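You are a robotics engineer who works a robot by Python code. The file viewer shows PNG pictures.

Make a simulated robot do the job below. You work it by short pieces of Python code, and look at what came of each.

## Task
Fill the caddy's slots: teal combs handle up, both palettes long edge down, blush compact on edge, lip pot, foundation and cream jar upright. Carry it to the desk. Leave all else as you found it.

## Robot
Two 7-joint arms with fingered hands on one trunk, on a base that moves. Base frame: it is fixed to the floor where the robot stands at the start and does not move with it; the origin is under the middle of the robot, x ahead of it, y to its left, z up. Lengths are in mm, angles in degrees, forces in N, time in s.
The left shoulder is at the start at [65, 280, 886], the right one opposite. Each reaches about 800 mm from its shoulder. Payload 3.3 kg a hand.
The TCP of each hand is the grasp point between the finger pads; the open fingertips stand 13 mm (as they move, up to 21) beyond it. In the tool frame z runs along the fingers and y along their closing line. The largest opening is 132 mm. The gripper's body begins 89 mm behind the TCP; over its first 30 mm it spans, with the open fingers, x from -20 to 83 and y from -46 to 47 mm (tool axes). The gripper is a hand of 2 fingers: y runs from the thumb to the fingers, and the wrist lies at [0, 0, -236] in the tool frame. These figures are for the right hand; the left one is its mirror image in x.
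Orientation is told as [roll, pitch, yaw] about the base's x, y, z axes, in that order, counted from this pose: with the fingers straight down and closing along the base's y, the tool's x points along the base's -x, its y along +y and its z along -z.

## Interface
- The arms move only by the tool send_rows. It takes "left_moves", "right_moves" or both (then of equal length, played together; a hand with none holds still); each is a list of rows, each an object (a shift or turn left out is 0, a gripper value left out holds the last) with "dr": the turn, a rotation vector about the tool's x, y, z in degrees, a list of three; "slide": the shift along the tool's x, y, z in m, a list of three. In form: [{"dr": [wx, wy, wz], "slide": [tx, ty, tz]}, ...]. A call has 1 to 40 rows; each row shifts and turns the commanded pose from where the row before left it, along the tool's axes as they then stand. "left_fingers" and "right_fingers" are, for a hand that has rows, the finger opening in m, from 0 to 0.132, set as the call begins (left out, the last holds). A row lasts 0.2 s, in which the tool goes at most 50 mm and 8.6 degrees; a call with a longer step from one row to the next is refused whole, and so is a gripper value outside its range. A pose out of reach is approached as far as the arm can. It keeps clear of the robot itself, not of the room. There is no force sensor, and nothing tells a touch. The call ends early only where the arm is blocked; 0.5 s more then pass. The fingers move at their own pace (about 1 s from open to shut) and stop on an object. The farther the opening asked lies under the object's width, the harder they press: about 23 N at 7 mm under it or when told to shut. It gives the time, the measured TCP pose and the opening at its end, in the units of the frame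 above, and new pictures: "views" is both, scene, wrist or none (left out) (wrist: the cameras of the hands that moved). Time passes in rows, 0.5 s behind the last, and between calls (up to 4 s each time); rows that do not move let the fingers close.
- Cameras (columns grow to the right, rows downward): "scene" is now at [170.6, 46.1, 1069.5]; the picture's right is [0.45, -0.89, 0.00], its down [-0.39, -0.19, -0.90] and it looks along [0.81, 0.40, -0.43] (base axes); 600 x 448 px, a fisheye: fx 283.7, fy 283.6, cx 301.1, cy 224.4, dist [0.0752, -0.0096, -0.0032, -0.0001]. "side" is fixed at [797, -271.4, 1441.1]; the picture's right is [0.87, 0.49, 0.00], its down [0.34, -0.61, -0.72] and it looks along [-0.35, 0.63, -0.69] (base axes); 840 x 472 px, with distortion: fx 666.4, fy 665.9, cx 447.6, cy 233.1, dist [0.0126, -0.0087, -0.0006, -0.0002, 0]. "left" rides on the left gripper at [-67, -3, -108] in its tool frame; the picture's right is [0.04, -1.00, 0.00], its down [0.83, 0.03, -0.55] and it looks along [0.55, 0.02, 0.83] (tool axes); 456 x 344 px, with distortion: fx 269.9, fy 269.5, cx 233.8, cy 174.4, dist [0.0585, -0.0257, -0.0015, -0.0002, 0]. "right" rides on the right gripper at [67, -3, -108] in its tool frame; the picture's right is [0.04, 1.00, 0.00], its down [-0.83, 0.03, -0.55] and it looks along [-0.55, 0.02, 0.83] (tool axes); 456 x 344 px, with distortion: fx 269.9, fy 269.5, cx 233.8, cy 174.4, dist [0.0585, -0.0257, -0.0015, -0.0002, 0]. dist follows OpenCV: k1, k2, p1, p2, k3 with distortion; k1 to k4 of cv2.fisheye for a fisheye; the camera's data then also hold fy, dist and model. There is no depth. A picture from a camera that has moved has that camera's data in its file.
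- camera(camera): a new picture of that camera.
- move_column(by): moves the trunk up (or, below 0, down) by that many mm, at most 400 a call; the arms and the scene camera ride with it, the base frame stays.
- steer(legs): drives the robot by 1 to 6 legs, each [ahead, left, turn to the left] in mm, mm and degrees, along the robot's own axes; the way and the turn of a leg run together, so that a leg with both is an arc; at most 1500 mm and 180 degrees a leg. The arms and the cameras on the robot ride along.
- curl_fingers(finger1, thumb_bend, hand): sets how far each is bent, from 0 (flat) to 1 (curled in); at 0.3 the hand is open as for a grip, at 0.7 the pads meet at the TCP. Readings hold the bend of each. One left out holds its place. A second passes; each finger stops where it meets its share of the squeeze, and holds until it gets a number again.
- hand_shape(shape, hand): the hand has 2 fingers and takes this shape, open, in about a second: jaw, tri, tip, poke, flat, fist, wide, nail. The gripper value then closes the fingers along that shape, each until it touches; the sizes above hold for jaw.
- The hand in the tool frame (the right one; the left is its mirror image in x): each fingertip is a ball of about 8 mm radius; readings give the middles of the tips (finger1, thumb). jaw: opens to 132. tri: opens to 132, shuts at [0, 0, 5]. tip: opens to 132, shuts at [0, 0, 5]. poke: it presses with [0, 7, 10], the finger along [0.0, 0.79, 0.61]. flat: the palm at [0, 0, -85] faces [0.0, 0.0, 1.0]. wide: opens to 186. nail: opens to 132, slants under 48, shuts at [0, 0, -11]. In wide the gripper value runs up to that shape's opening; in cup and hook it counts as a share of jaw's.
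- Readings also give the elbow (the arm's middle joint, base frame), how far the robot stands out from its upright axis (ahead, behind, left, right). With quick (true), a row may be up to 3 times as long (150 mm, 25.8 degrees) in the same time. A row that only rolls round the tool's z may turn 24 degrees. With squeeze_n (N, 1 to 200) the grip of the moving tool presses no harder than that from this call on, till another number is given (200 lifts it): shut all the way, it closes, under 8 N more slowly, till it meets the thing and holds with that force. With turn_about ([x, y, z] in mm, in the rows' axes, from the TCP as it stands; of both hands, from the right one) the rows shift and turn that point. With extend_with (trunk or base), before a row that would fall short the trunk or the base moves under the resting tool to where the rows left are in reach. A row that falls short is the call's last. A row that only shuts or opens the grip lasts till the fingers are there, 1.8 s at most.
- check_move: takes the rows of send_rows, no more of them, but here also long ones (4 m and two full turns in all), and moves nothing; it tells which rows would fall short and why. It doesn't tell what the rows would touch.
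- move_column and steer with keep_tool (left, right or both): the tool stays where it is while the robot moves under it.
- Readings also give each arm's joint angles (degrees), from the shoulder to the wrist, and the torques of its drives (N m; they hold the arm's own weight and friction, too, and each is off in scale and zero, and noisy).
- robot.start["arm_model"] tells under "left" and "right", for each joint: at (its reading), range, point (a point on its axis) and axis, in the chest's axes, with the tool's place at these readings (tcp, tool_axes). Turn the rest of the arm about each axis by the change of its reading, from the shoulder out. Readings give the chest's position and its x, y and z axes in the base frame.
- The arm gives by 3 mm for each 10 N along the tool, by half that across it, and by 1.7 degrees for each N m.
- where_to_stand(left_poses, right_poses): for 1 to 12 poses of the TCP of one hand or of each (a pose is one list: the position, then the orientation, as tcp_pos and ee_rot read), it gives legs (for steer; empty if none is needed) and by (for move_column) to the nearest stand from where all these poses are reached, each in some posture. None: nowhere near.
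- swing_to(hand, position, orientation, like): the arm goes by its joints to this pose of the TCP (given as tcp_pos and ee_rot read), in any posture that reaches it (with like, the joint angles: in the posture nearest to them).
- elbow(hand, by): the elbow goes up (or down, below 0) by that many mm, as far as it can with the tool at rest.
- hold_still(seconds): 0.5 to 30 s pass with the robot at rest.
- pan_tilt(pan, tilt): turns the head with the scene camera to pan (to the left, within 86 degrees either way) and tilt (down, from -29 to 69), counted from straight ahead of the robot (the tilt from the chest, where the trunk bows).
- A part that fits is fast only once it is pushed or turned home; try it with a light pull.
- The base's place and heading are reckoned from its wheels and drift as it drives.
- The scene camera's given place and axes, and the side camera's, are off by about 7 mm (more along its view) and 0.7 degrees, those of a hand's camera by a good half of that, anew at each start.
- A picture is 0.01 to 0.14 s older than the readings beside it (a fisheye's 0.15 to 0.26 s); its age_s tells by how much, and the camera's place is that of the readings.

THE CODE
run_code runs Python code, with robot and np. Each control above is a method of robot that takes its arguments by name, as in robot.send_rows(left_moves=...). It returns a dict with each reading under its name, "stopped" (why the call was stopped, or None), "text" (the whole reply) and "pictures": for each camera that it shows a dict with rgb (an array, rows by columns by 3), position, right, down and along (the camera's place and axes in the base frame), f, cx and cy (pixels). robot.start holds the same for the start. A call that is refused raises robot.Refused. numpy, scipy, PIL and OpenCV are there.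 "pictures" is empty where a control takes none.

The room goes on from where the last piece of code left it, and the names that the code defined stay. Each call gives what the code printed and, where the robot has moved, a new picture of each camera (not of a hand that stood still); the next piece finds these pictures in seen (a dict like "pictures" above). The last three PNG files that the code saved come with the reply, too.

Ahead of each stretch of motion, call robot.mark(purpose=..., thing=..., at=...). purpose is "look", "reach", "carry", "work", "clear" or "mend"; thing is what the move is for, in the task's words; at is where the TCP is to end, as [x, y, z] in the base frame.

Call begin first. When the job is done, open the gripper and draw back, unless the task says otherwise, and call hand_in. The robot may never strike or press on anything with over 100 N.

Request:
begin()

```text
The code runs in /workdir/runs/start0.
time_s: 0.0
left_tcp_pos: [231.1, 258.8, 853.5]
left_ee_rot: [-0.1, 0.1, 0.0]
left_gripper_width: 131.8
left_shape: jaw
left_bend: [0.3, 0.3]
left_fingertips: [[0.9, 74.1, 4.9], [0.5, -74.7, 4.7]]
left_joint angles: [15.1, 142.1, 55.1, 135.6, -58.5, 68.2, -85.0]
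left_joint torques: [2.94, 3.04, 1.5, -4.79, -0.02, -0.04, -0.06]
left_elbow: [68.0, 442.1, 1131.3]
right_tcp_pos: [281.6, 40.3, 927.5]
right_ee_rot: [0.0, 0.2, 0.1]
right_gripper_width: 131.8
right_shape: jaw
right_bend: [0.3, 0.3]
right_fingertips: [[0.3, 73.9, 5.1], [-0.9, -74.2, 4.9]]
right_joint angles: [157.4, -18.0, -114.7, 55.3, 82.6, 115.0, -124.1]
right_joint torques: [9.23, 7.96, 2.6, -4.89, -0.08, -0.1, -0.07]
right_elbow: [231.2, -167.3, 1100.0]
trunk travel left (down, up): [-171.0, 590.0]
robot x, y, heading: [0.8, -0.4, 0.0]
stands out: [392.0, 280.0, 515.0, 344.0]
chest position: [48.3, 1.2, 889.9]
chest axes: [[0.9754, -0.0004, -0.2203], [0.0, 1.0, -0.0017], [0.2203, 0.0016, 0.9754]]
head pan, tilt: [26.5, 25.4]
at 0 s; pictures: scene, right, left, side
```

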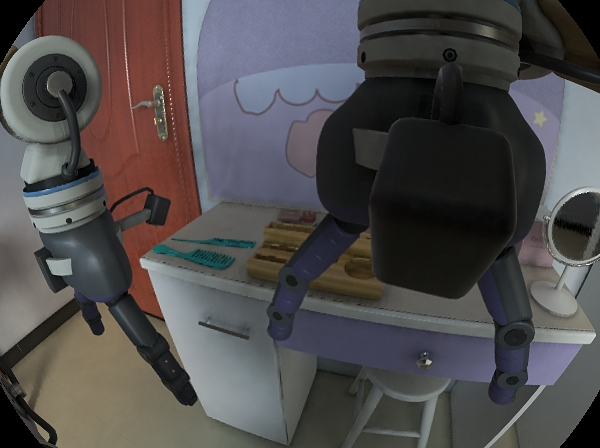

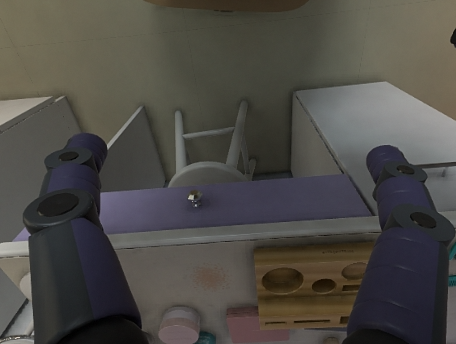

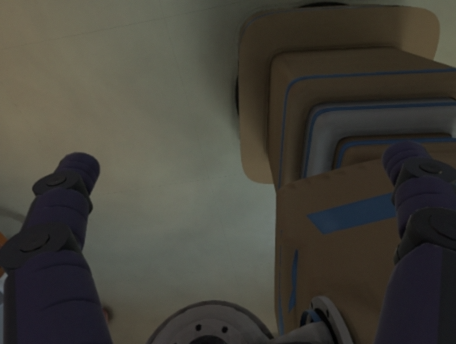

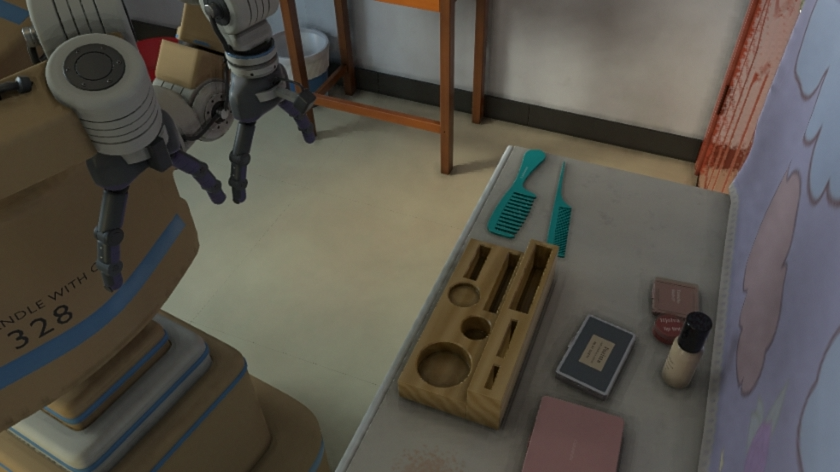

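```python
import cv2, os, json
from PIL import Image
print(robot.start.keys())
for k,v in robot.start['pictures'].items():
    print(k,{a:(b if a!='rgb' else b.shape) for a,b in v.items()})
print(json.dumps(robot.start['arm_model'],default=str))
def save(img,name,s=1,box=None):
    if box is not None:
        img=img[box[1]:box[3],box[0]:box[2]]
    if s!=1: img=cv2.resize(img,None,fx=s,fy=s,interpolation=cv2.INTER_CUBIC)
    Image.fromarray(img).save(name)
P0=robot.start['pictures']
save(P0['side']['rgb'],'a.png',3,(380,120,760,472))
save(P0['scene']['rgb'],'b.png',2)
save(P0['right']['rgb'],'c.png',2.5)
print(os.getcwd())
```

```text
dict_keys(['stopped', 'text', 'time_s', 'left_tcp_pos', 'left_ee_rot', 'left_gripper_width', 'left_shape', 'left_bend', 'left_fingertips', 'left_joint angles', 'left_joint torques', 'left_elbow', 'right_tcp_pos', 'right_ee_rot', 'right_gripper_width', 'right_shape', 'right_bend', 'right_fingertips', 'right_joint angles', 'right_joint torques', 'right_elbow', 'trunk travel left (down, up)', 'robot x, y, heading', 'stands out', 'chest position', 'chest axes', 'head pan, tilt', 'pictures', 'arm_model'])
scene {'position': array([ 170.6,   46.1, 1069.5]), 'right': array([ 0.4463, -0.8949,  0.    ]), 'down': array([-0.3864, -0.1928, -0.9019]), 'along': array([ 0.8071,  0.4026, -0.4319]), 'f': 283.7, 'cx': 301.1, 'cy': 224.4, 'fy': 283.6, 'dist': array([ 0.0752, -0.0096, -0.0032, -0.0001]), 'model': 'fisheye', 'age_s': 0.227, 'rgb': (448, 600, 3)}
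right {'position': array([ 213.3,   37.9, 1036.1]), 'right': array([-0.041 ,  0.9992, -0.0014]), 'down': array([0.8333, 0.0349, 0.5516]), 'along': array([ 0.5512,  0.0215, -0.8341]), 'f': 269.9, 'cx': 233.8, 'cy': 174.4, 'fy': 269.5, 'dist': array([ 0.0585, -0.0257, -0.0015, -0.0002,  0.    ]), 'model': 'radial', 'age_s': 0.112, 'rgb': (344, 456, 3)}
left {'position': array([300. , 256.2, 962.7]), 'right': array([-4.040e-02, -9.992e-01, -4.000e-04]), 'down': array([-0.8315,  0.0334,  0.5544]), 'along': array([-0.554 ,  0.0227, -0.8322]), 'f': 269.9, 'cx': 233.8, 'cy': 174.4, 'fy': 269.5, 'dist': array([ 0.0585, -0.0257, -0.0015, -0.0002,  0.    ]), 'model': 'radial', 'age_s': 0.127, 'rgb': (344, 456, 3)}
side {'position': array([ 797. , -271.4, 1441.1]), 'right': array([0.8742, 0.4857, 0.    ]), 'down': array([ 0.3367, -0.6061, -0.7206]), 'along': array([-0.3499,  0.6299, -0.6934]), 'f': 666.4, 'cx': 447.6, 'cy': 233.1, 'fy': 665.9, 'dist': array([ 0.0126, -0.0087, -0.0006, -0.0002,  0.    ]), 'model': 'radial', 'age_s': 0.109, 'rgb': (472, 840, 3)}
{"left": {"at": [15.07, 142.14, 55.13, 135.57, -58.51, 68.2, -84.98], "range": [[-66.0, 170.0], [-23.0, 147.0], [-147.0, 147.0], [2.0, 144.0], [-84.0, 84.0], [-115.0, 115.0], [-172.0, 172.0]], "point": [[16.9, 212.7, 0.8], [16.9, 278.7, 0.9], [-1.3, 332.2, 67.5], [-31.8, 438.7, 241.0], [60.1, 261.2, 249.1], [129.7, 255.5, 238.1], [142.0, 255.7, 184.5]], "axis": [[0.0004, -1.0, -0.0016], [0.9648, -0.0001, 0.2631], [0.208, -0.6124, -0.7627], [0.8837, 0.4519, -0.1219], [-0.1539, 0.0345, -0.9875], [0.0847, 0.9962, 0.0216], [-0.2227, -0.0022, 0.9749]], "slides": [false, false, false, false, false, false, false], "tcp": [182.4, 256.1, 7.7], "tool_axes": [[-0.9749, -0.0001, -0.2227], [-0.0006, 1.0, 0.0022], [0.2227, 0.0022, -0.9749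]]}, "right": {"at": [157.4, -17.97, -114.72, 55.34, 82.61, 114.96, -124.14], "range": [[-66.0, 170.0], [-23.0, 147.0], [-147.0, 147.0], [2.0, 144.0], [-84.0, 84.0], [-115.0, 115.0], [-172.0, 172.0]], "point": [[17.0, -215.6, 0.1], [17.1, -281.7, 0.0], [48.7, -254.9, 76.9], [130.6, -167.8, 244.4], [220.9, 0.9, 302.8], [162.4, 36.9, 320.2], [174.6, 37.0, 266.5]], "axis": [[0.0004, -1.0, -0.0016], [0.9244, 0.001, -0.3813], [0.3626, 0.3072, 0.8799], [-0.8891, 0.3971, 0.2277], [0.1393, -0.2391, 0.9609], [-0.5468, -0.8276, -0.1267], [0.2221, 0.0025, -0.975]], "slides": [false, false, false, false, false, false, false], "tcp": [214.9, 37.5, 89.7], "tool_axes": [[-0.975, 0.0001, -0.2221], [-0.0004, 1.0, 0.0025], [0.2221, 0.0025, -0.975]]}}
/workdir/runs/start0
at 0 s; pictures: a.png, b.png, c.png
```

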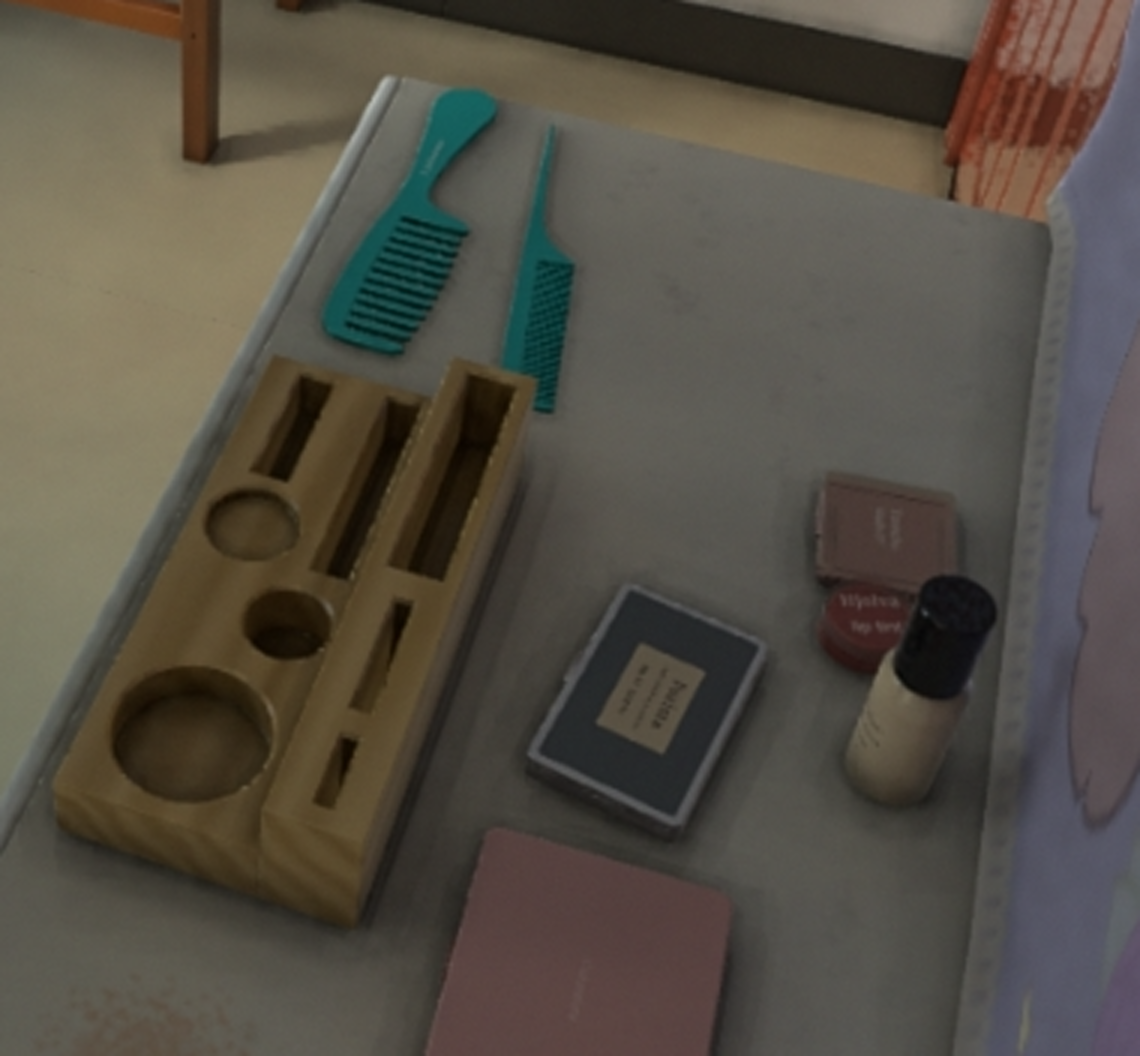

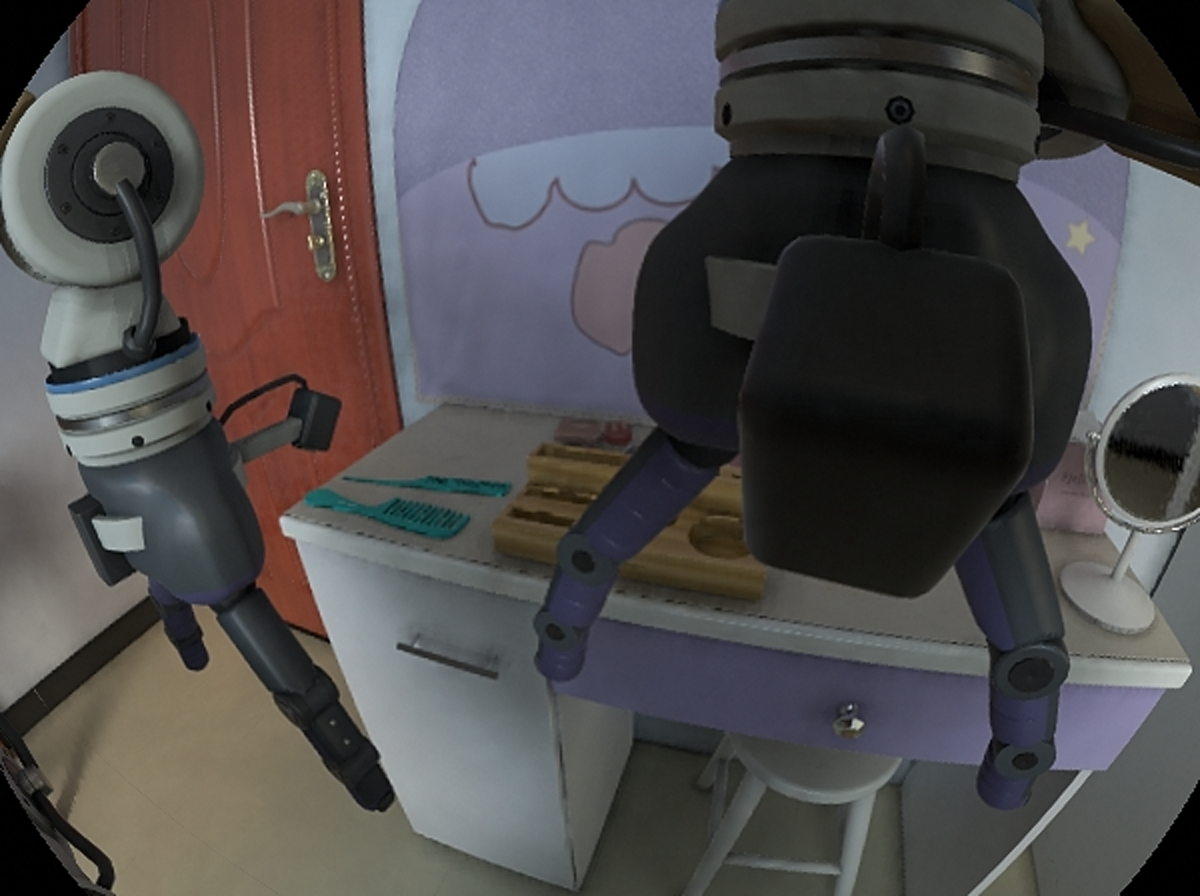

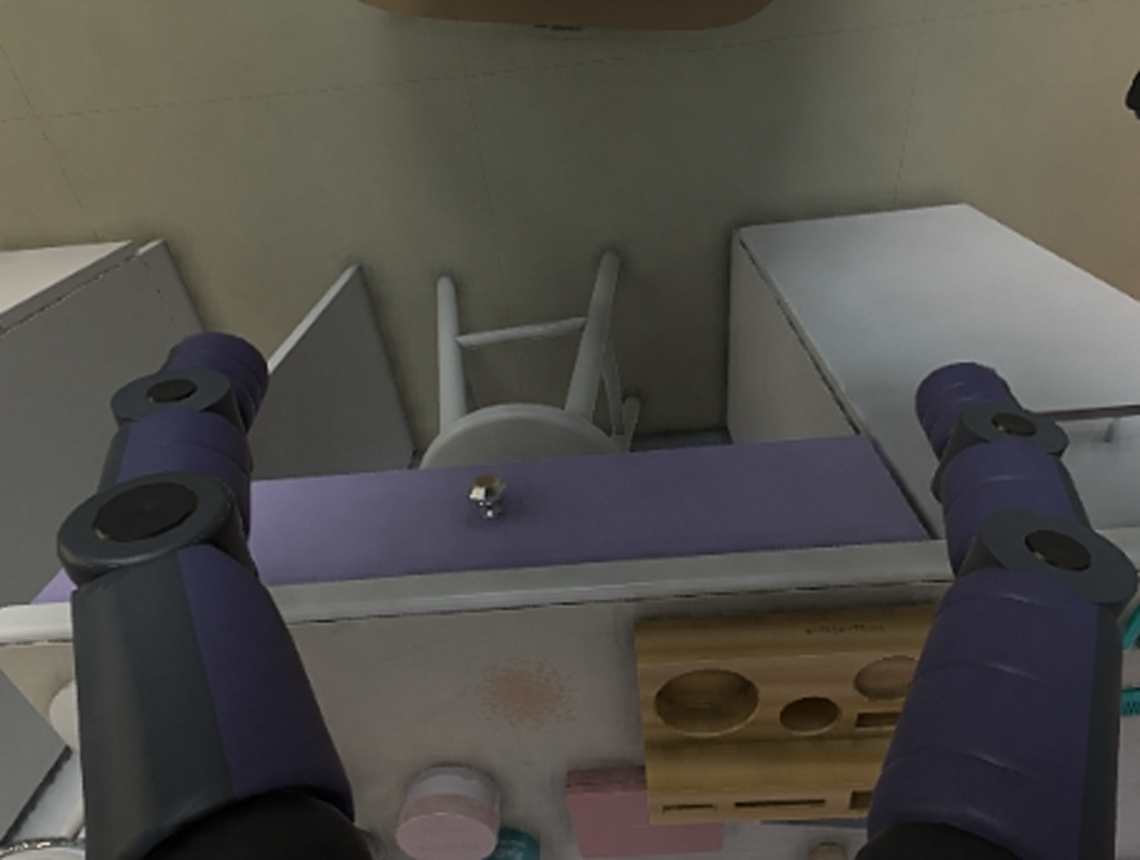

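```python
from scipy.spatial.transform import Rotation as Rot
from scipy.optimize import least_squares
def KD(c):
    K=np.array([[c['f'],0,c['cx']],[0,c.get('fy',c['f']),c['cy']],[0,0,1.]])
    return K,np.array(c['dist'],float)
def Rc(c):
    M=np.array([c['right'],c['down'],c['along']],float).T
    u,s,vt=np.linalg.svd(M); return u@vt
def ray(c,uv):
    K,D=KD(c); p=np.array(uv,float).reshape(-1,1,2)
    if c.get('model')=='fisheye': n=cv2.fisheye.undistortPoints(p,K,D.reshape(4,1))
    else: n=cv2.undistortPointsIter(p,K,D,None,None,(3,50,1e-9))
    n=n.reshape(-1,2); d=np.c_[n,np.ones(len(n))]@Rc(c).T
    d/=np.linalg.norm(d,axis=1)[:,None]
    return d if np.ndim(uv)>1 else d[0]
def proj(c,P):
    K,D=KD(c); Q=(np.array(P,float).reshape(-1,3)-c['position'])@Rc(c)
    if c.get('model')=='fisheye':
        r=np.hypot(Q[:,0],Q[:,1])+1e-12; th=np.arctan2(r,Q[:,2]); td=th*(1+D[0]*th**2+D[1]*th**4+D[2]*th**6+D[3]*th**8)
        o=np.c_[K[0,0]*td*Q[:,0]/r+K[0,2],K[1,1]*td*Q[:,1]/r+K[1,2]]
    else:
        x=Q[:,0]/Q[:,2];y=Q[:,1]/Q[:,2];r2=x*x+y*y
        k=1+D[0]*r2+D[1]*r2**2+D[4]*r2**3
        xd=x*k+2*D[2]*x*y+D[3]*(r2+2*x*x); yd=y*k+D[2]*(r2+2*y*y)+2*D[3]*x*y
        o=np.c_[K[0,0]*xd+K[0,2],K[1,1]*yd+K[1,2]]
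        o[(Q[:,2]<=0)|(r2>2.5)]=-1e4
    return o if np.ndim(P)>1 else o[0]
def onz(c,uv,z):
    d=ray(c,uv); p=np.array(c['position'],float)
    t=(z-p[2])/d[...,2]
    return p+d*np.asarray(t)[...,None]
def tri(obs):
    A=np.zeros((3,3));b=np.zeros(3)
    for c,uv in obs:
        d=ray(c,uv);M=np.eye(3)-np.outer(d,d);A+=M;b+=M@c['position']
    X=np.linalg.solve(A,b)
    return X,[round(float(np.linalg.norm(proj(c,X)-uv)),1) for c,uv in obs]
np.set_printoptions(precision=1,suppress=True,linewidth=160)
S=P0['side'];C=P0['scene'];R=P0['right']
def sa(x,y): return (380+(x+.5)/3-.5,120+(y+.5)/3-.5)
print('corner',tri([(S,sa(388,76)),(C,(282/2,517/2))]))
print('tail tip',tri([(S,sa(553,125)),(C,(344/2,478/2))]))
print('backcorner',tri([(S,sa(1050,225)),(C,(446/2,404/2))]))
print('caddy front left top',tri([(S,sa(275,357)),(C,(497/2,520/2))]))
print('caddy jar hole',tri([(S,sa(193,733)),(C,(722/2,536/2)),(R,(706/2.5,702/2.5))]))
print('caddy found hole',tri([(S,sa(288,624)),(R,(808/2.5,714/2.5))]))
print('caddy back right top',tri([(S,sa(362,868)),(R,(650/2.5,822/2.5))]))
print('stain',tri([(S,(430,466)),(R,(525/2.5,692/2.5))]))
print(robot.start['text'])
```

```text
corner (array([442.9, 579.1, 760.3]), [3.2, 2.5])
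tail tip (array([540.9, 583.4, 760.6]), [2.8, 1.9])
backcorner (array([797.5, 637.7, 755.9]), [2.1, 1.0])
caddy front left top (array([506.5, 318.6, 797.6]), [0.4, 0.3])
caddy jar hole (array([571.5, 127.9, 788.7]), [1.7, 4.7, 4.8])
caddy found hole (array([578.4, 191. , 784.2]), [2.3, 2.1])
caddy back right top (array([659.2,  96.1, 806.2]), [1.9, 1.4])
stain (array([610.2,  18.4, 753. ]), [4.8, 3.0])
time_s: 0.0
left_tcp_pos: [231.1, 258.8, 853.5]
left_ee_rot: [-0.1, 0.1, 0.0]
left_gripper_width: 131.8
left_shape: jaw
left_bend: [0.3, 0.3]
left_fingertips: [[0.9, 74.1, 4.9], [0.5, -74.7, 4.7]]
left_joint angles: [15.1, 142.1, 55.1, 135.6, -58.5, 68.2, -85.0]
left_joint torques: [2.94, 3.04, 1.5, -4.79, -0.02, -0.04, -0.06]
left_elbow: [68.0, 442.1, 1131.3]
right_tcp_pos: [281.6, 40.3, 927.5]
right_ee_rot: [0.0, 0.2, 0.1]
right_gripper_width: 131.8
right_shape: jaw
right_bend: [0.3, 0.3]
right_fingertips: [[0.3, 73.9, 5.1], [-0.9, -74.2, 4.9]]
right_joint angles: [157.4, -18.0, -114.7, 55.3, 82.6, 115.0, -124.1]
right_joint torques: [9.23, 7.96, 2.6, -4.89, -0.08, -0.1, -0.07]
right_elbow: [231.2, -167.3, 1100.0]
trunk travel left (down, up): [-171.0, 590.0]
robot x, y, heading: [0.8, -0.4, 0.0]
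stands out: [392.0, 280.0, 515.0, 344.0]
chest position: [48.3, 1.2, 889.9]
chest axes: [[0.9754, -0.0004, -0.2203], [0.0, 1.0, -0.0017], [0.2203, 0.0016, 0.9754]]
head pan, tilt: [26.5, 25.4]
at 0 s; pictures: none, as the robot has not moved
```

```python
def topdown(c,z,xr,yr,s=2.0,grid=50,gain=1.0):
    # picture: up=+x, left=+y
    xs=np.arange(xr[1],xr[0],-1/s); ys=np.arange(yr[1],yr[0],-1/s)
    X,Y=np.meshgrid(xs,ys,indexing='ij')
    uv=proj(c,np.c_[X.ravel(),Y.ravel(),np.full(X.size,z)]).reshape(*X.shape,2).astype(np.float32)
    im=cv2.remap(c['rgb'],uv[...,0],uv[...,1],cv2.INTER_CUBIC)
    im=np.clip(im.astype(float)*gain,0,255).astype(np.uint8)
    if grid:
        ov=im.copy()
        for x in range(int(np.ceil(xr[0]/grid))*grid,int(xr[1]),grid):
            r=int(round((xr[1]-x)*s)); cv2.line(ov,(0,r),(im.shape[1],r),(255,255,0),1); cv2.putText(im,str(x),(2,r-2),0,0.45,(255,255,0),1);cv2.putText(ov,str(x),(2,r-2),0,0.45,(255,255,0),1)
        for y in range(int(np.ceil(yr[0]/grid))*grid,int(yr[1]),grid):
            r=int(round((yr[1]-y)*s)); cv2.line(ov,(r,0),(r,im.shape[0]),(255,255,0),1); cv2.putText(im,str(y),(r+2,12),0,0.45,(255,255,0),1);cv2.putText(ov,str(y),(r+2,12),0,0.45,(255,255,0),1)
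        im=cv2.addWeighted(im,0.7,ov,0.3,0)
    return im
save(topdown(S,757,(400,920),(-50,680),2,gain=1.5),'a.png')
save(topdown(R,757,(400,920),(-450,480),1.5,gain=1.5),'b.png')
save(topdown(S,0,(-1200,900),(0,2400),0.5,grid=200,gain=1.3),'c.png')
```

```text
at 0 s; pictures: a.png, b.png, c.png
```

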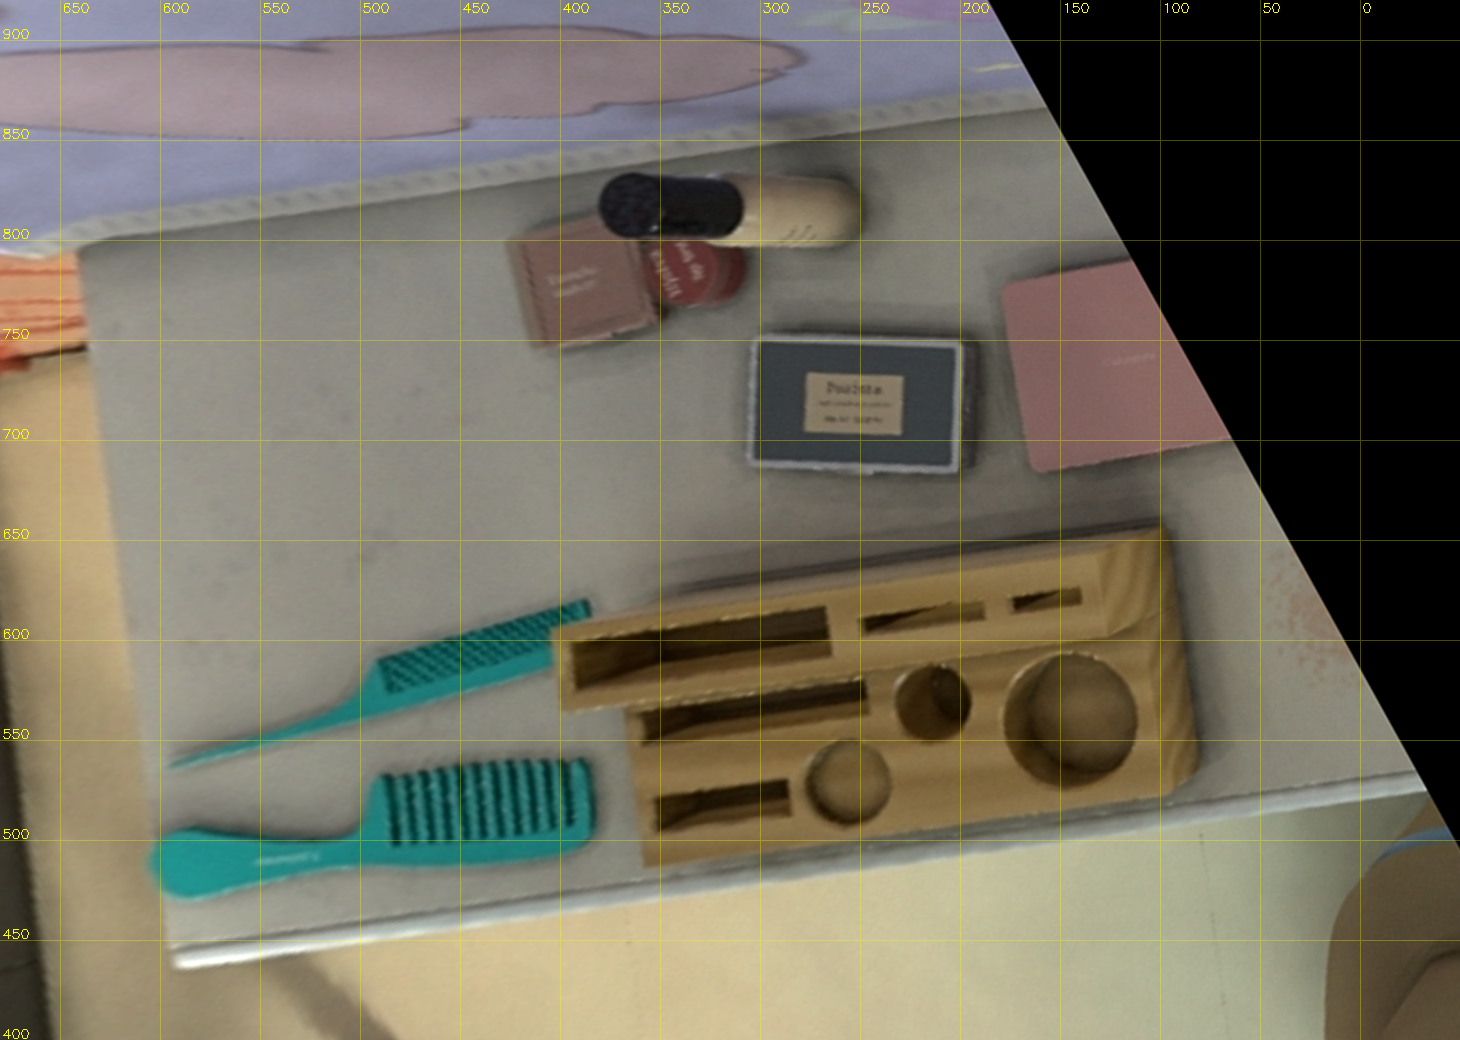

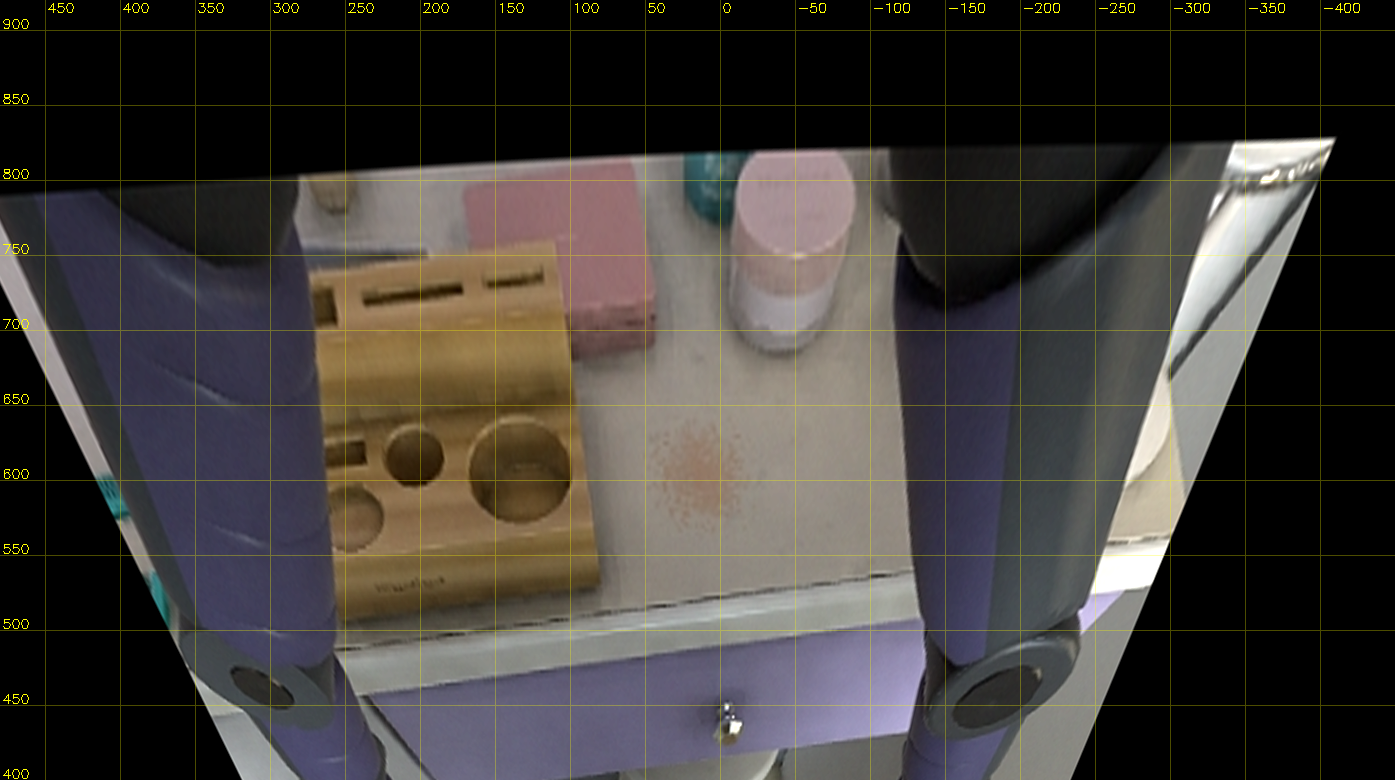

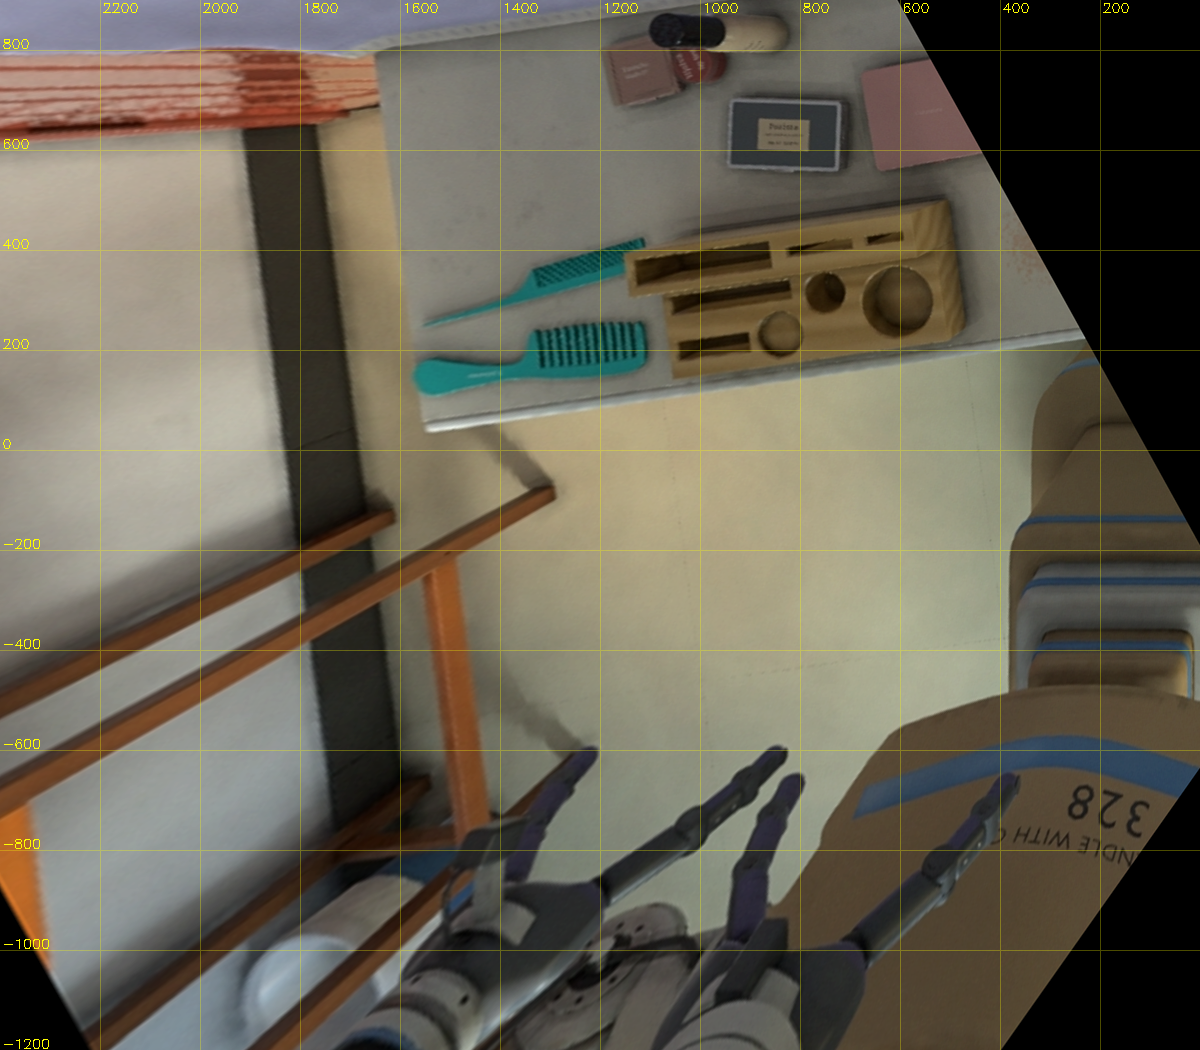

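```python
AM=robot.start['arm_model']
def rodr(a,t):
    a=np.asarray(a,float);a=a/np.linalg.norm(a);K=np.array([[0,-a[2],a[1]],[a[2],0,-a[0]],[-a[1],a[0],0]])
    return np.eye(3)+np.sin(t)*K+(1-np.cos(t))*K@K
R0=np.diag([-1.,1,-1])
def rpy2R(e): return Rot.from_euler('xyz',e,degrees=True).as_matrix()@R0
def R2rpy(M): return Rot.from_matrix(M@R0.T).as_euler('xyz',degrees=True)
def fk(h,q,chest=(np.zeros(3),np.eye(3)),full=False):
    m=AM[h];Rm=np.eye(3);t=np.zeros(3);pts=[];axs=[]
    for i in range(7):
        p=np.array(m['point'][i]);a=np.array(m['axis'][i])
        pts.append(Rm@p+t);axs.append(Rm@a)
        Ri=rodr(a,np.radians(q[i]-m['at'][i]));t=Rm@(p-Ri@p)+t;Rm=Rm@Ri
    cp,cR=chest
    P=cR@(Rm@np.array(m['tcp'])+t)+cp;O=cR@Rm@np.array(m['tool_axes']).T
    if full: return P,O,np.array(pts)@cR.T+cp,np.array(axs)@cR.T
    return P,O
def chest_of(r): return (np.array(r['chest position'],float),np.array(r['chest axes'],float).T)
st=robot.start
for h in('left','right'):
    P,O,pts,axs=fk(h,st[h+'_joint angles'],chest_of(st),True);print(h,P,R2rpy(O));print(pts)
    print(np.linalg.norm(pts[3]-pts[1]),np.linalg.norm(pts[5]-pts[3]))
    P,O,pts,axs=fk(h,[0,0,0,0,0,0,0],full=True);print('zero',P,O.round(2),pts,axs.round(2))
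L=P0['left']
for z in (150,200,250,300):
    print(z,'L',onz(L,[(238,60),(245,175),(300,8),(438,30)],z).round(0).tolist(),'R',onz(R,[(160,5),(225,11),(290,9)],z).round(0).tolist(),'S',onz(S,[(325,460),(310,410),(280,380)],z).round(0).tolist())
print(onz(R,[(737/2.5,229/2.5),(965/2.5,205/2.5),(445/2.5,278/2.5),(610/2.5,252/2.5),(357/2.5,265/2.5),(160/2.5,240/2.5)],0))
save(L['rgb'],'a.png',2)
save(S['rgb'],'b.png',2,(0,0,480,472))
```

```text
left [227.8 257.3 856.7] [ 0.  -0.1 -0. ]
[[  65.   213.9  886.6]
 [  65.   279.9  886.6]
 [  61.9  333.6  955.4]
 [  70.3  440.5 1131.1]
 [ 161.7  263.  1119.1]
 [ 227.2  257.2 1093.1]
 [ 227.4  257.3 1038.1]]
292.595453551675 244.24777966106717
zero [  19.3  279.9 -795.4] [[-0.  1.  0.]
 [ 1.  0.  0.]
 [ 0.  0. -1.]] [[  16.9  212.7    0.8]
 [  16.9  278.7    0.9]
 [  17.1  278.8  -86.5]
 [  46.1  279.1 -290.3]
 [  18.5  279.4 -488.4]
 [  18.6  279.6 -559.1]
 [  18.8  279.6 -614.1]] [[ 0. -1. -0.]
 [ 1.  0.  0.]
 [-0. -0.  1.]
 [ 0. -1. -0.]
 [ 1.  0.  0.]
 [ 0. -1. -0.]
 [-0. -0.  1.]]
right [277.7  38.9 930. ] [ 0.  -0.1 -0. ]
[[  64.9 -214.4  886.6]
 [  65.  -280.5  886.6]
 [ 112.7 -253.6  954.6]
 [ 229.5 -166.1 1099.8]
 [ 330.4    2.7 1136.6]
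 [ 277.1   38.7 1166.4]
 [ 277.2   38.7 1111.3]]
292.53806849168785 220.59328688596733
zero [  19.7 -280.5 -796.5] [[-0.  1.  0.]
 [ 1.  0.  0.]
 [ 0.  0. -1.]] [[  17.  -215.6    0.1]
 [  17.  -281.7   -0. ]
 [  17.3 -281.6  -87.4]
 [  46.3 -281.2 -291.1]
 [  18.6 -280.9 -489.3]
 [  18.9 -280.8 -560.1]
 [  19.1 -280.8 -615.2]] [[ 0. -1. -0.]
 [-1. -0. -0.]
 [ 0.  0. -1.]
 [ 0. -1. -0.]
 [-1. -0. -0.]
 [ 0. -1. -0.]
 [ 0.  0. -1.]]
150 L [[143.0, 251.0, 150.0], [-245.0, 238.0, 150.0], [257.0, 91.0, 150.0], [189.0, -272.0, 150.0]] R [[252.0, -164.0, 150.0], [257.0, 14.0, 150.0], [246.0, 193.0, 150.0]] S [[252.0, 189.0, 150.0], [154.0, 267.0, 150.0], [47.0, 296.0, 150.0]]
200 L [[153.0, 251.0, 200.0], [-212.0, 239.0, 200.0], [260.0, 101.0, 200.0], [196.0, -239.0, 200.0]] R [[249.0, -152.0, 200.0], [254.0, 15.0, 200.0], [244.0, 184.0, 200.0]] S [[274.0, 171.0, 200.0], [179.0, 246.0, 200.0], [76.0, 274.0, 200.0]]
250 L [[162.0, 252.0, 250.0], [-178.0, 240.0, 250.0], [262.0, 111.0, 250.0], [203.0, -207.0, 250.0]] R [[247.0, -141.0, 250.0], [252.0, 17.0, 250.0], [242.0, 176.0, 250.0]] S [[295.0, 153.0, 250.0], [203.0, 225.0, 250.0], [105.0, 252.0, 250.0]]
300 L [[172.0, 252.0, 300.0], [-145.0, 241.0, 300.0], [265.0, 121.0, 300.0], [210.0, -174.0, 300.0]] R [[245.0, -130.0, 300.0], [250.0, 18.0, 300.0], [240.0, 167.0, 300.0]] S [[316.0, 135.0, 300.0], [228.0, 204.0, 300.0], [134.0, 230.0, 300.0]]
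[[ 511.4  280.6    0. ]
 [ 466.4  608.7    0. ]
 [ 606.9 -168.8    0. ]
 [ 553.7   90.1    0. ]
 [ 592.5 -303.9    0. ]
 [ 569.1 -593.4    0. ]]
at 0 s; pictures: a.png, b.png
```

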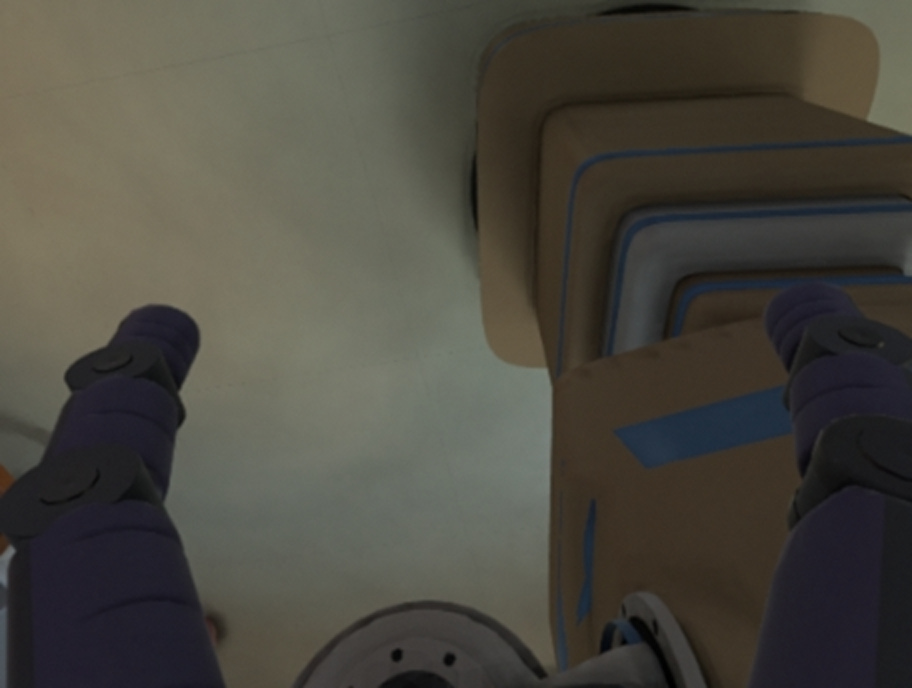

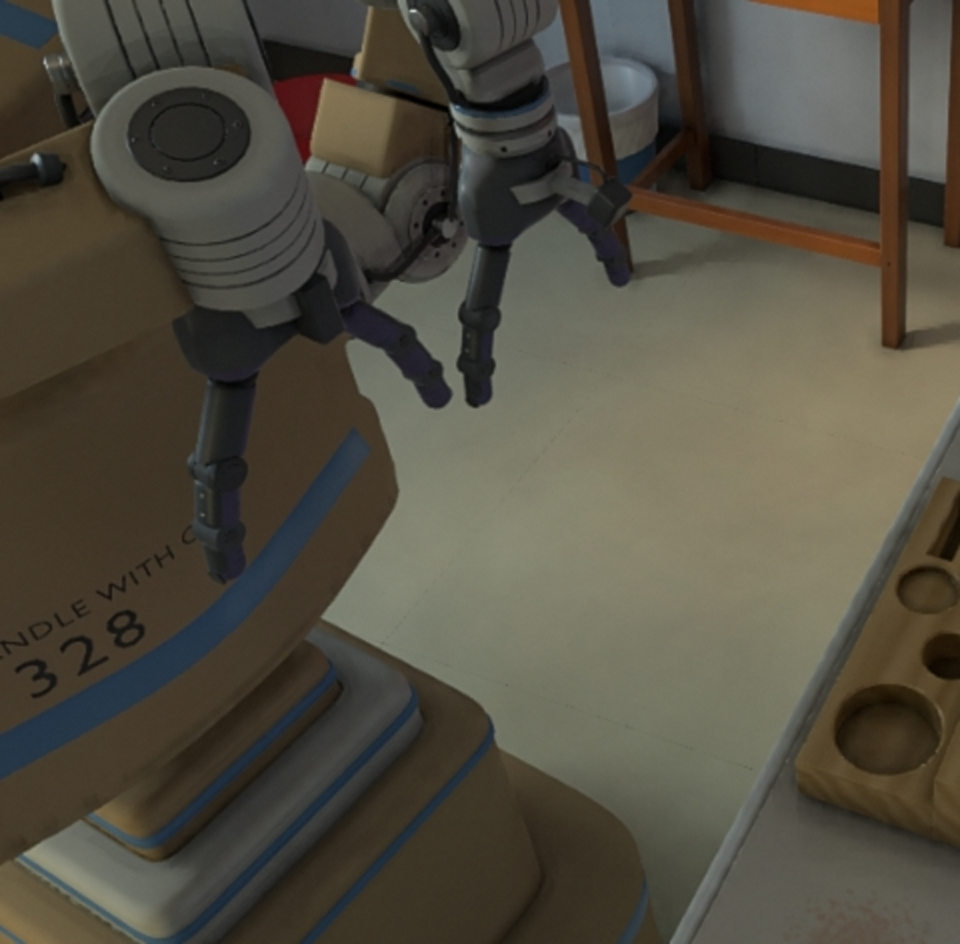

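```python
PSI=8.1
def Rz(a): return rodr([0,0,1],np.radians(a))
def Ry(a): return rodr([0,1,0],np.radians(a))
def Rx(a): return rodr([1,0,0],np.radians(a))
def W(u,v,z): return Rz(PSI)@np.array([u,v,z],float)
def D(p): return np.asarray(p,float)@Rz(PSI)
def ori(h,theta,cam,yaw=0):
    # fingers pitched by theta toward +u (turned by yaw); cam 'A' = camera on near/under side, 'B' = far/top side
    flip=(cam=='B')==(h=='right')
    return Rz(PSI+yaw)@Ry(-theta)@(Rz(180) if flip else np.eye(3))@R0
def ik(h,P,O,chest,q0,qpref=None,w=0.02,iters=200):
    m=AM[h];lo,hi=np.array(m['range']).T;q=np.clip(np.array(q0,float),lo,hi)
    mid=(lo+hi)/2;half=(hi-lo)/2
    for it in range(iters):
        p,o,pts,ax=fk(h,q,chest,True)
        e=np.r_[(P-p)/300,Rot.from_matrix(O@o.T).as_rotvec()]
        J=np.r_[np.cross(ax,p-pts).T/300,ax.T]
        Ji=J.T@np.linalg.inv(J@J.T+1e-3*np.eye(6))
        g=-((q-mid)/half)**5*0.3
        if qpref is not None: g=g+w*np.radians(np.array(qpref)-q)*5
        dq=Ji@e+((np.eye(7)-Ji@J)@g if it<iters-15 else 0)
        n=np.abs(dq).max()
        if n>0.3:dq*=0.3/n
        q=np.clip(q+np.degrees(dq),lo,hi)
    p,o,pts,ax=fk(h,q,chest,True)
    return q,np.linalg.norm(P-p),np.degrees(np.linalg.norm(Rot.from_matrix(O@o.T).as_rotvec())),pts
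keys={'pinkpick':(W(718,3,772),ori('right',30,'B')),'pinkplace':(W(648,185,845),ori('right',60,'A')),
'darkpick':(W(725,143,772),ori('right',25,'B',-9)),'darkplace':(W(604,185,812),ori('right',65,'A')),
'blushpick':(W(805,270,770),ori('right',40,'B',5)),'blushplace':(W(560,205,811),ori('right',50,'A')),
'foundpick':(W(845,150,842),ori('right',50,'B')),'foundplace':(W(600,100,850),ori('right',50,'B')),
'lippick':(W(823,211,772),ori('right',30,'B',-40)),'lipplace':(W(565,150,800),ori('right',30,'B',-40)),
'jarpick':(W(704,-146,800),ori('right',40,'B',-20)),'jarplace':(W(580,45,810),ori('right',40,'B',-20)),
'combpick':(W(560,436,765),ori('right',0,'B',90)),'tailpick':(W(630,400,765),ori('right',0,'B',97)),
'combplace':(W(648,90,900),ori('right',90,'B')),'tailplace':(W(648,25,870),ori('right',90,'B'))}
for (u0,v0,zs) in [(170,430,1050),(170,430,1130),(190,450,1100)]:
    ch=(W(u0,v0,zs),Rz(PSI));print('stand',u0,v0,zs)
    for k,(P,O) in keys.items():
        best=None
        for q7 in(-90,90):
            q,ep,er,pts=ik('right',P,O,ch,[30,40,0,90,0,-30,q7],[30,40,0,90,0,0,q7],0.02,80)
            if best is None or ep+er<best[1]+best[2]-0.1:best=(q,ep,er,pts)
        q,ep,er,pts=best
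        print(k.ljust(11),q.round(0),round(ep,1),round(er,1),'elb',(D(pts[3])-[u0,v0,0]).round(0),'wr',(D(pts[5])-[u0,v0,0]).round(0))
print(robot.where_to_stand(right_poses=[list(P)+list(R2rpy(O)) for k,(P,O) in keys.items() if k in('pinkpick','pinkplace','darkplace','blushpick','blushplace','foundpick','lippick','lipplace','jarpick','combpick','combplace','tailplace')])['text'])
```

```text
stand 170 430 1050
pinkpick    [  81.   54.  -77.   78.  -66.  -18. -162.] 0.0 0.0 elb [ 209. -501. 1025.] wr [ 430. -427.  977.]
pinkplace   [ 17.  26. -26. 134.   2. -85. -56.] 0.0 0.0 elb [ 120. -400.  803.] wr [ 273. -245.  963.]
darkpick    [  89.   30.  -88.   75.  -76.  -21. -129.] 0.0 0.0 elb [ 283. -404. 1048.] wr [ 456. -271.  986.]
darkplace   [  -5.   -8.  -19.  140.   50.  -62. -137.] 0.0 0.0 elb [  19. -229.  762.] wr [ 220. -245.  912.]
blushpick   [  85.   15.  -90.   62.  -54.  -29. -148.] 0.0 0.0 elb [ 304. -329. 1024.] wr [ 484. -173.  951.]
blushplace  [   9.   23.  -26.  144.   -8. -100.  -48.] 13.6 2.3 elb [  84. -385.  785.] wr [ 217. -225.  956.]
foundpick   [  88.   31.  -88.   68.  -47.  -29. -155.] 0.0 0.0 elb [ 281. -408. 1043.] wr [ 494. -280.  994.]
foundplace  [  13.   13.   -4.  141.   32. -105.   69.] 0.0 0.0 elb [ 110. -345.  780.] wr [ 249. -330. 1002.]
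lippick     [ 79. -13. -29.   6.  -0. -69. 152.] 4.2 0.3 elb [ 298. -204. 1023.] wr [ 557. -144.  977.]
lipplace    [ 116.   20. -119.  124.  -84.  -10.  -39.] 0.0 0.0 elb [ 278. -356. 1160.] wr [ 304. -204. 1005.]
jarpick     [  68.   67.  -60.   77.  -59.  -27. -164.] 0.0 0.0 elb [ 150. -539. 1012.] wr [ 391. -524.  981.]
jarplace    [  11.   21.   -2.  136.   15. -110.  103.] 0.0 0.0 elb [  99. -386.  789.] wr [ 267. -333.  991.]
combpick    [  98.  -18. -100.   55.  -84.   13.  162.] 1.9 0.4 elb [ 284. -167. 1083.] wr [ 390.    6. 1001.]
tailpick    [ 102.  -23. -131.   36.  -69.   43.  147.] 6.9 0.9 elb [ 275. -148. 1085.] wr [ 464.  -37. 1002.]
combplace   [ -9.  27.  -2. 133.   7. -35. 112.] 0.0 0.0 elb [   7. -411.  788.] wr [ 242. -340.  900.]
tailplace   [-14.  27.  14. 124.  -8. -22. 122.] 0.0 0.0 elb [ -17. -421.  795.] wr [ 242. -405.  870.]
stand 170 430 1130
pinkpick    [  72.   52.  -83.   74.  -51.  -18. -166.] 0.0 0.0 elb [ 209. -495. 1073.] wr [ 430. -427.  977.]
pinkplace   [  5.  17. -31. 125.  39. -64. -95.] 0.0 0.0 elb [  67. -353.  851.] wr [ 273. -245.  963.]
darkpick    [  76.   30.  -82.   70.  -68.  -30. -139.] 0.0 0.0 elb [ 277. -401. 1068.] wr [ 456. -271.  986.]
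darkplace   [-12.  13. -25. 127.  32. -46. -96.] 0.0 0.0 elb [ -18. -334.  844.] wr [ 220. -245.  912.]
blushpick   [  78.   12.  -98.   55.  -40.  -26. -151.] 0.0 0.0 elb [ 300. -315. 1064.] wr [ 484. -173.  951.]
blushplace  [ 22.  44. -49. 137. -37. -86.   8.] 0.0 0.0 elb [ 120. -466.  928.] wr [ 209. -225.  963.]
foundpick   [  82.   30.  -97.   65.  -33.  -28. -157.] 0.0 0.0 elb [ 281. -401. 1088.] wr [ 494. -280.  994.]
foundplace  [  36.   64.  -45.  134.  -60.  -58. -145.] 0.0 0.0 elb [ 120. -535. 1025.] wr [ 249. -330. 1002.]
lippick     [ 64.  -7. -34.  25.   0. -71. 155.] 21.3 1.0 elb [ 285. -228. 1025.] wr [ 539. -148.  979.]
lipplace    [ 100.   19. -121.  117.  -84.  -24.  -39.] 0.0 0.0 elb [ 299. -351. 1167.] wr [ 304. -204. 1005.]
jarpick     [  61.   65.  -69.   74.  -42.  -24. -166.] 0.0 0.0 elb [ 150. -535. 1068.] wr [ 391. -524.  981.]
jarplace    [ -1.  20.  -5. 129.  18. -91. 104.] 0.0 0.0 elb [  41. -381.  856.] wr [ 267. -333.  991.]
combpick    [ 61. -23. -14.  26. -84. -89. 125.] 32.2 14.8 elb [ 263. -161. 1027.] wr [415.  -7. 996.]
tailpick    [  49.  -23.  -28.   48.   34. -103.   -4.] 8.8 0.8 elb [ 231. -155.  976.] wr [463. -36. 999.]
combplace   [-14.  21.  -3. 121.   9. -17. 107.] 0.0 0.0 elb [ -21. -384.  859.] wr [ 242. -340.  900.]
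tailplace   [-16.  22.   9. 111.  -3.  -6. 114.] 0.0 0.0 elb [ -28. -395.  864.] wr [ 242. -405.  870.]
stand 190 450 1100
pinkpick    [  70.   58.  -74.   81.  -59.  -19. -167.] 0.0 0.0 elb [ 186. -515. 1049.] wr [ 410. -447.  977.]
pinkplace   [  10.   26.  -39.  133.   55.  -72. -100.] 0.0 0.0 elb [  84. -395.  839.] wr [ 253. -265.  963.]
darkpick    [  79.   36.  -82.   80.  -73.  -28. -133.] 0.0 0.0 elb [ 266. -429. 1056.] wr [ 436. -291.  986.]
darkplace   [-16.  13. -20. 136.  29. -52. -98.] 0.0 0.0 elb [ -36. -338.  818.] wr [ 200. -265.  912.]
blushpick   [  78.   21.  -91.   69.  -47.  -33. -150.] 0.0 0.0 elb [ 294. -357. 1042.] wr [ 464. -193.  951.]
blushplace  [ 13.  48. -44. 144. -12. -87. -17.] 8.0 1.2 elb [  84. -485.  900.] wr [ 193. -246.  959.]
foundpick   [  81.   37.  -88.   75.  -39.  -32. -158.] 0.0 0.0 elb [ 264. -434. 1064.] wr [ 474. -300.  994.]
foundplace  [ -47.  121.   15.  141.  -16.  -53. -137.] 0.0 0.0 elb [ 150. -527. 1188.] wr [ 229. -350. 1002.]
lippick     [ 64. -10. -26.  26.  25. -73. 128.] 0.0 0.0 elb [ 284. -219.  998.] wr [ 543. -163.  977.]
lipplace    [ 108.   22. -123.  128.  -84.  -20.  -35.] 0.0 0.0 elb [ 288. -368. 1170.] wr [ 285. -224. 1005.]
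jarpick     [  58.   70.  -59.   78.  -48.  -24. -167.] 0.0 0.0 elb [ 128. -547. 1047.] wr [ 371. -544.  981.]
jarplace    [-53. 136.  20. 136. -44. -47. -88.] 0.0 0.0 elb [ 204. -478. 1210.] wr [ 247. -353.  991.]
combpick    [ 89. -11. -96.  67. -84.   1. 168.] 0.7 0.1 elb [ 298. -200. 1092.] wr [ 370.  -14. 1001.]
tailpick    [  44.  -17.  -34.   67.   30. -115.    1.] 3.3 0.8 elb [ 226. -181.  922.] wr [ 440.  -50. 1001.]
combplace   [-18.  25.   3. 128.   6. -22. 112.] 0.0 0.0 elb [ -38. -405.  840.] wr [ 222. -360.  900.]
tailplace   [-20.  24.  17. 117.  -9.  -9. 119.] 0.0 0.0 elb [ -46. -406.  843.] wr [ 222. -425.  870.]
solution.py:74: UserWarning: Gimbal lock detected. Setting third angle to zero since it is not possible to uniquely determine all angles.
legs: [[150.0, 450.0, 0.0], [0.0, 0.0, 15.0]]
by: 300.0
at 0 s; pictures: scene, side
```

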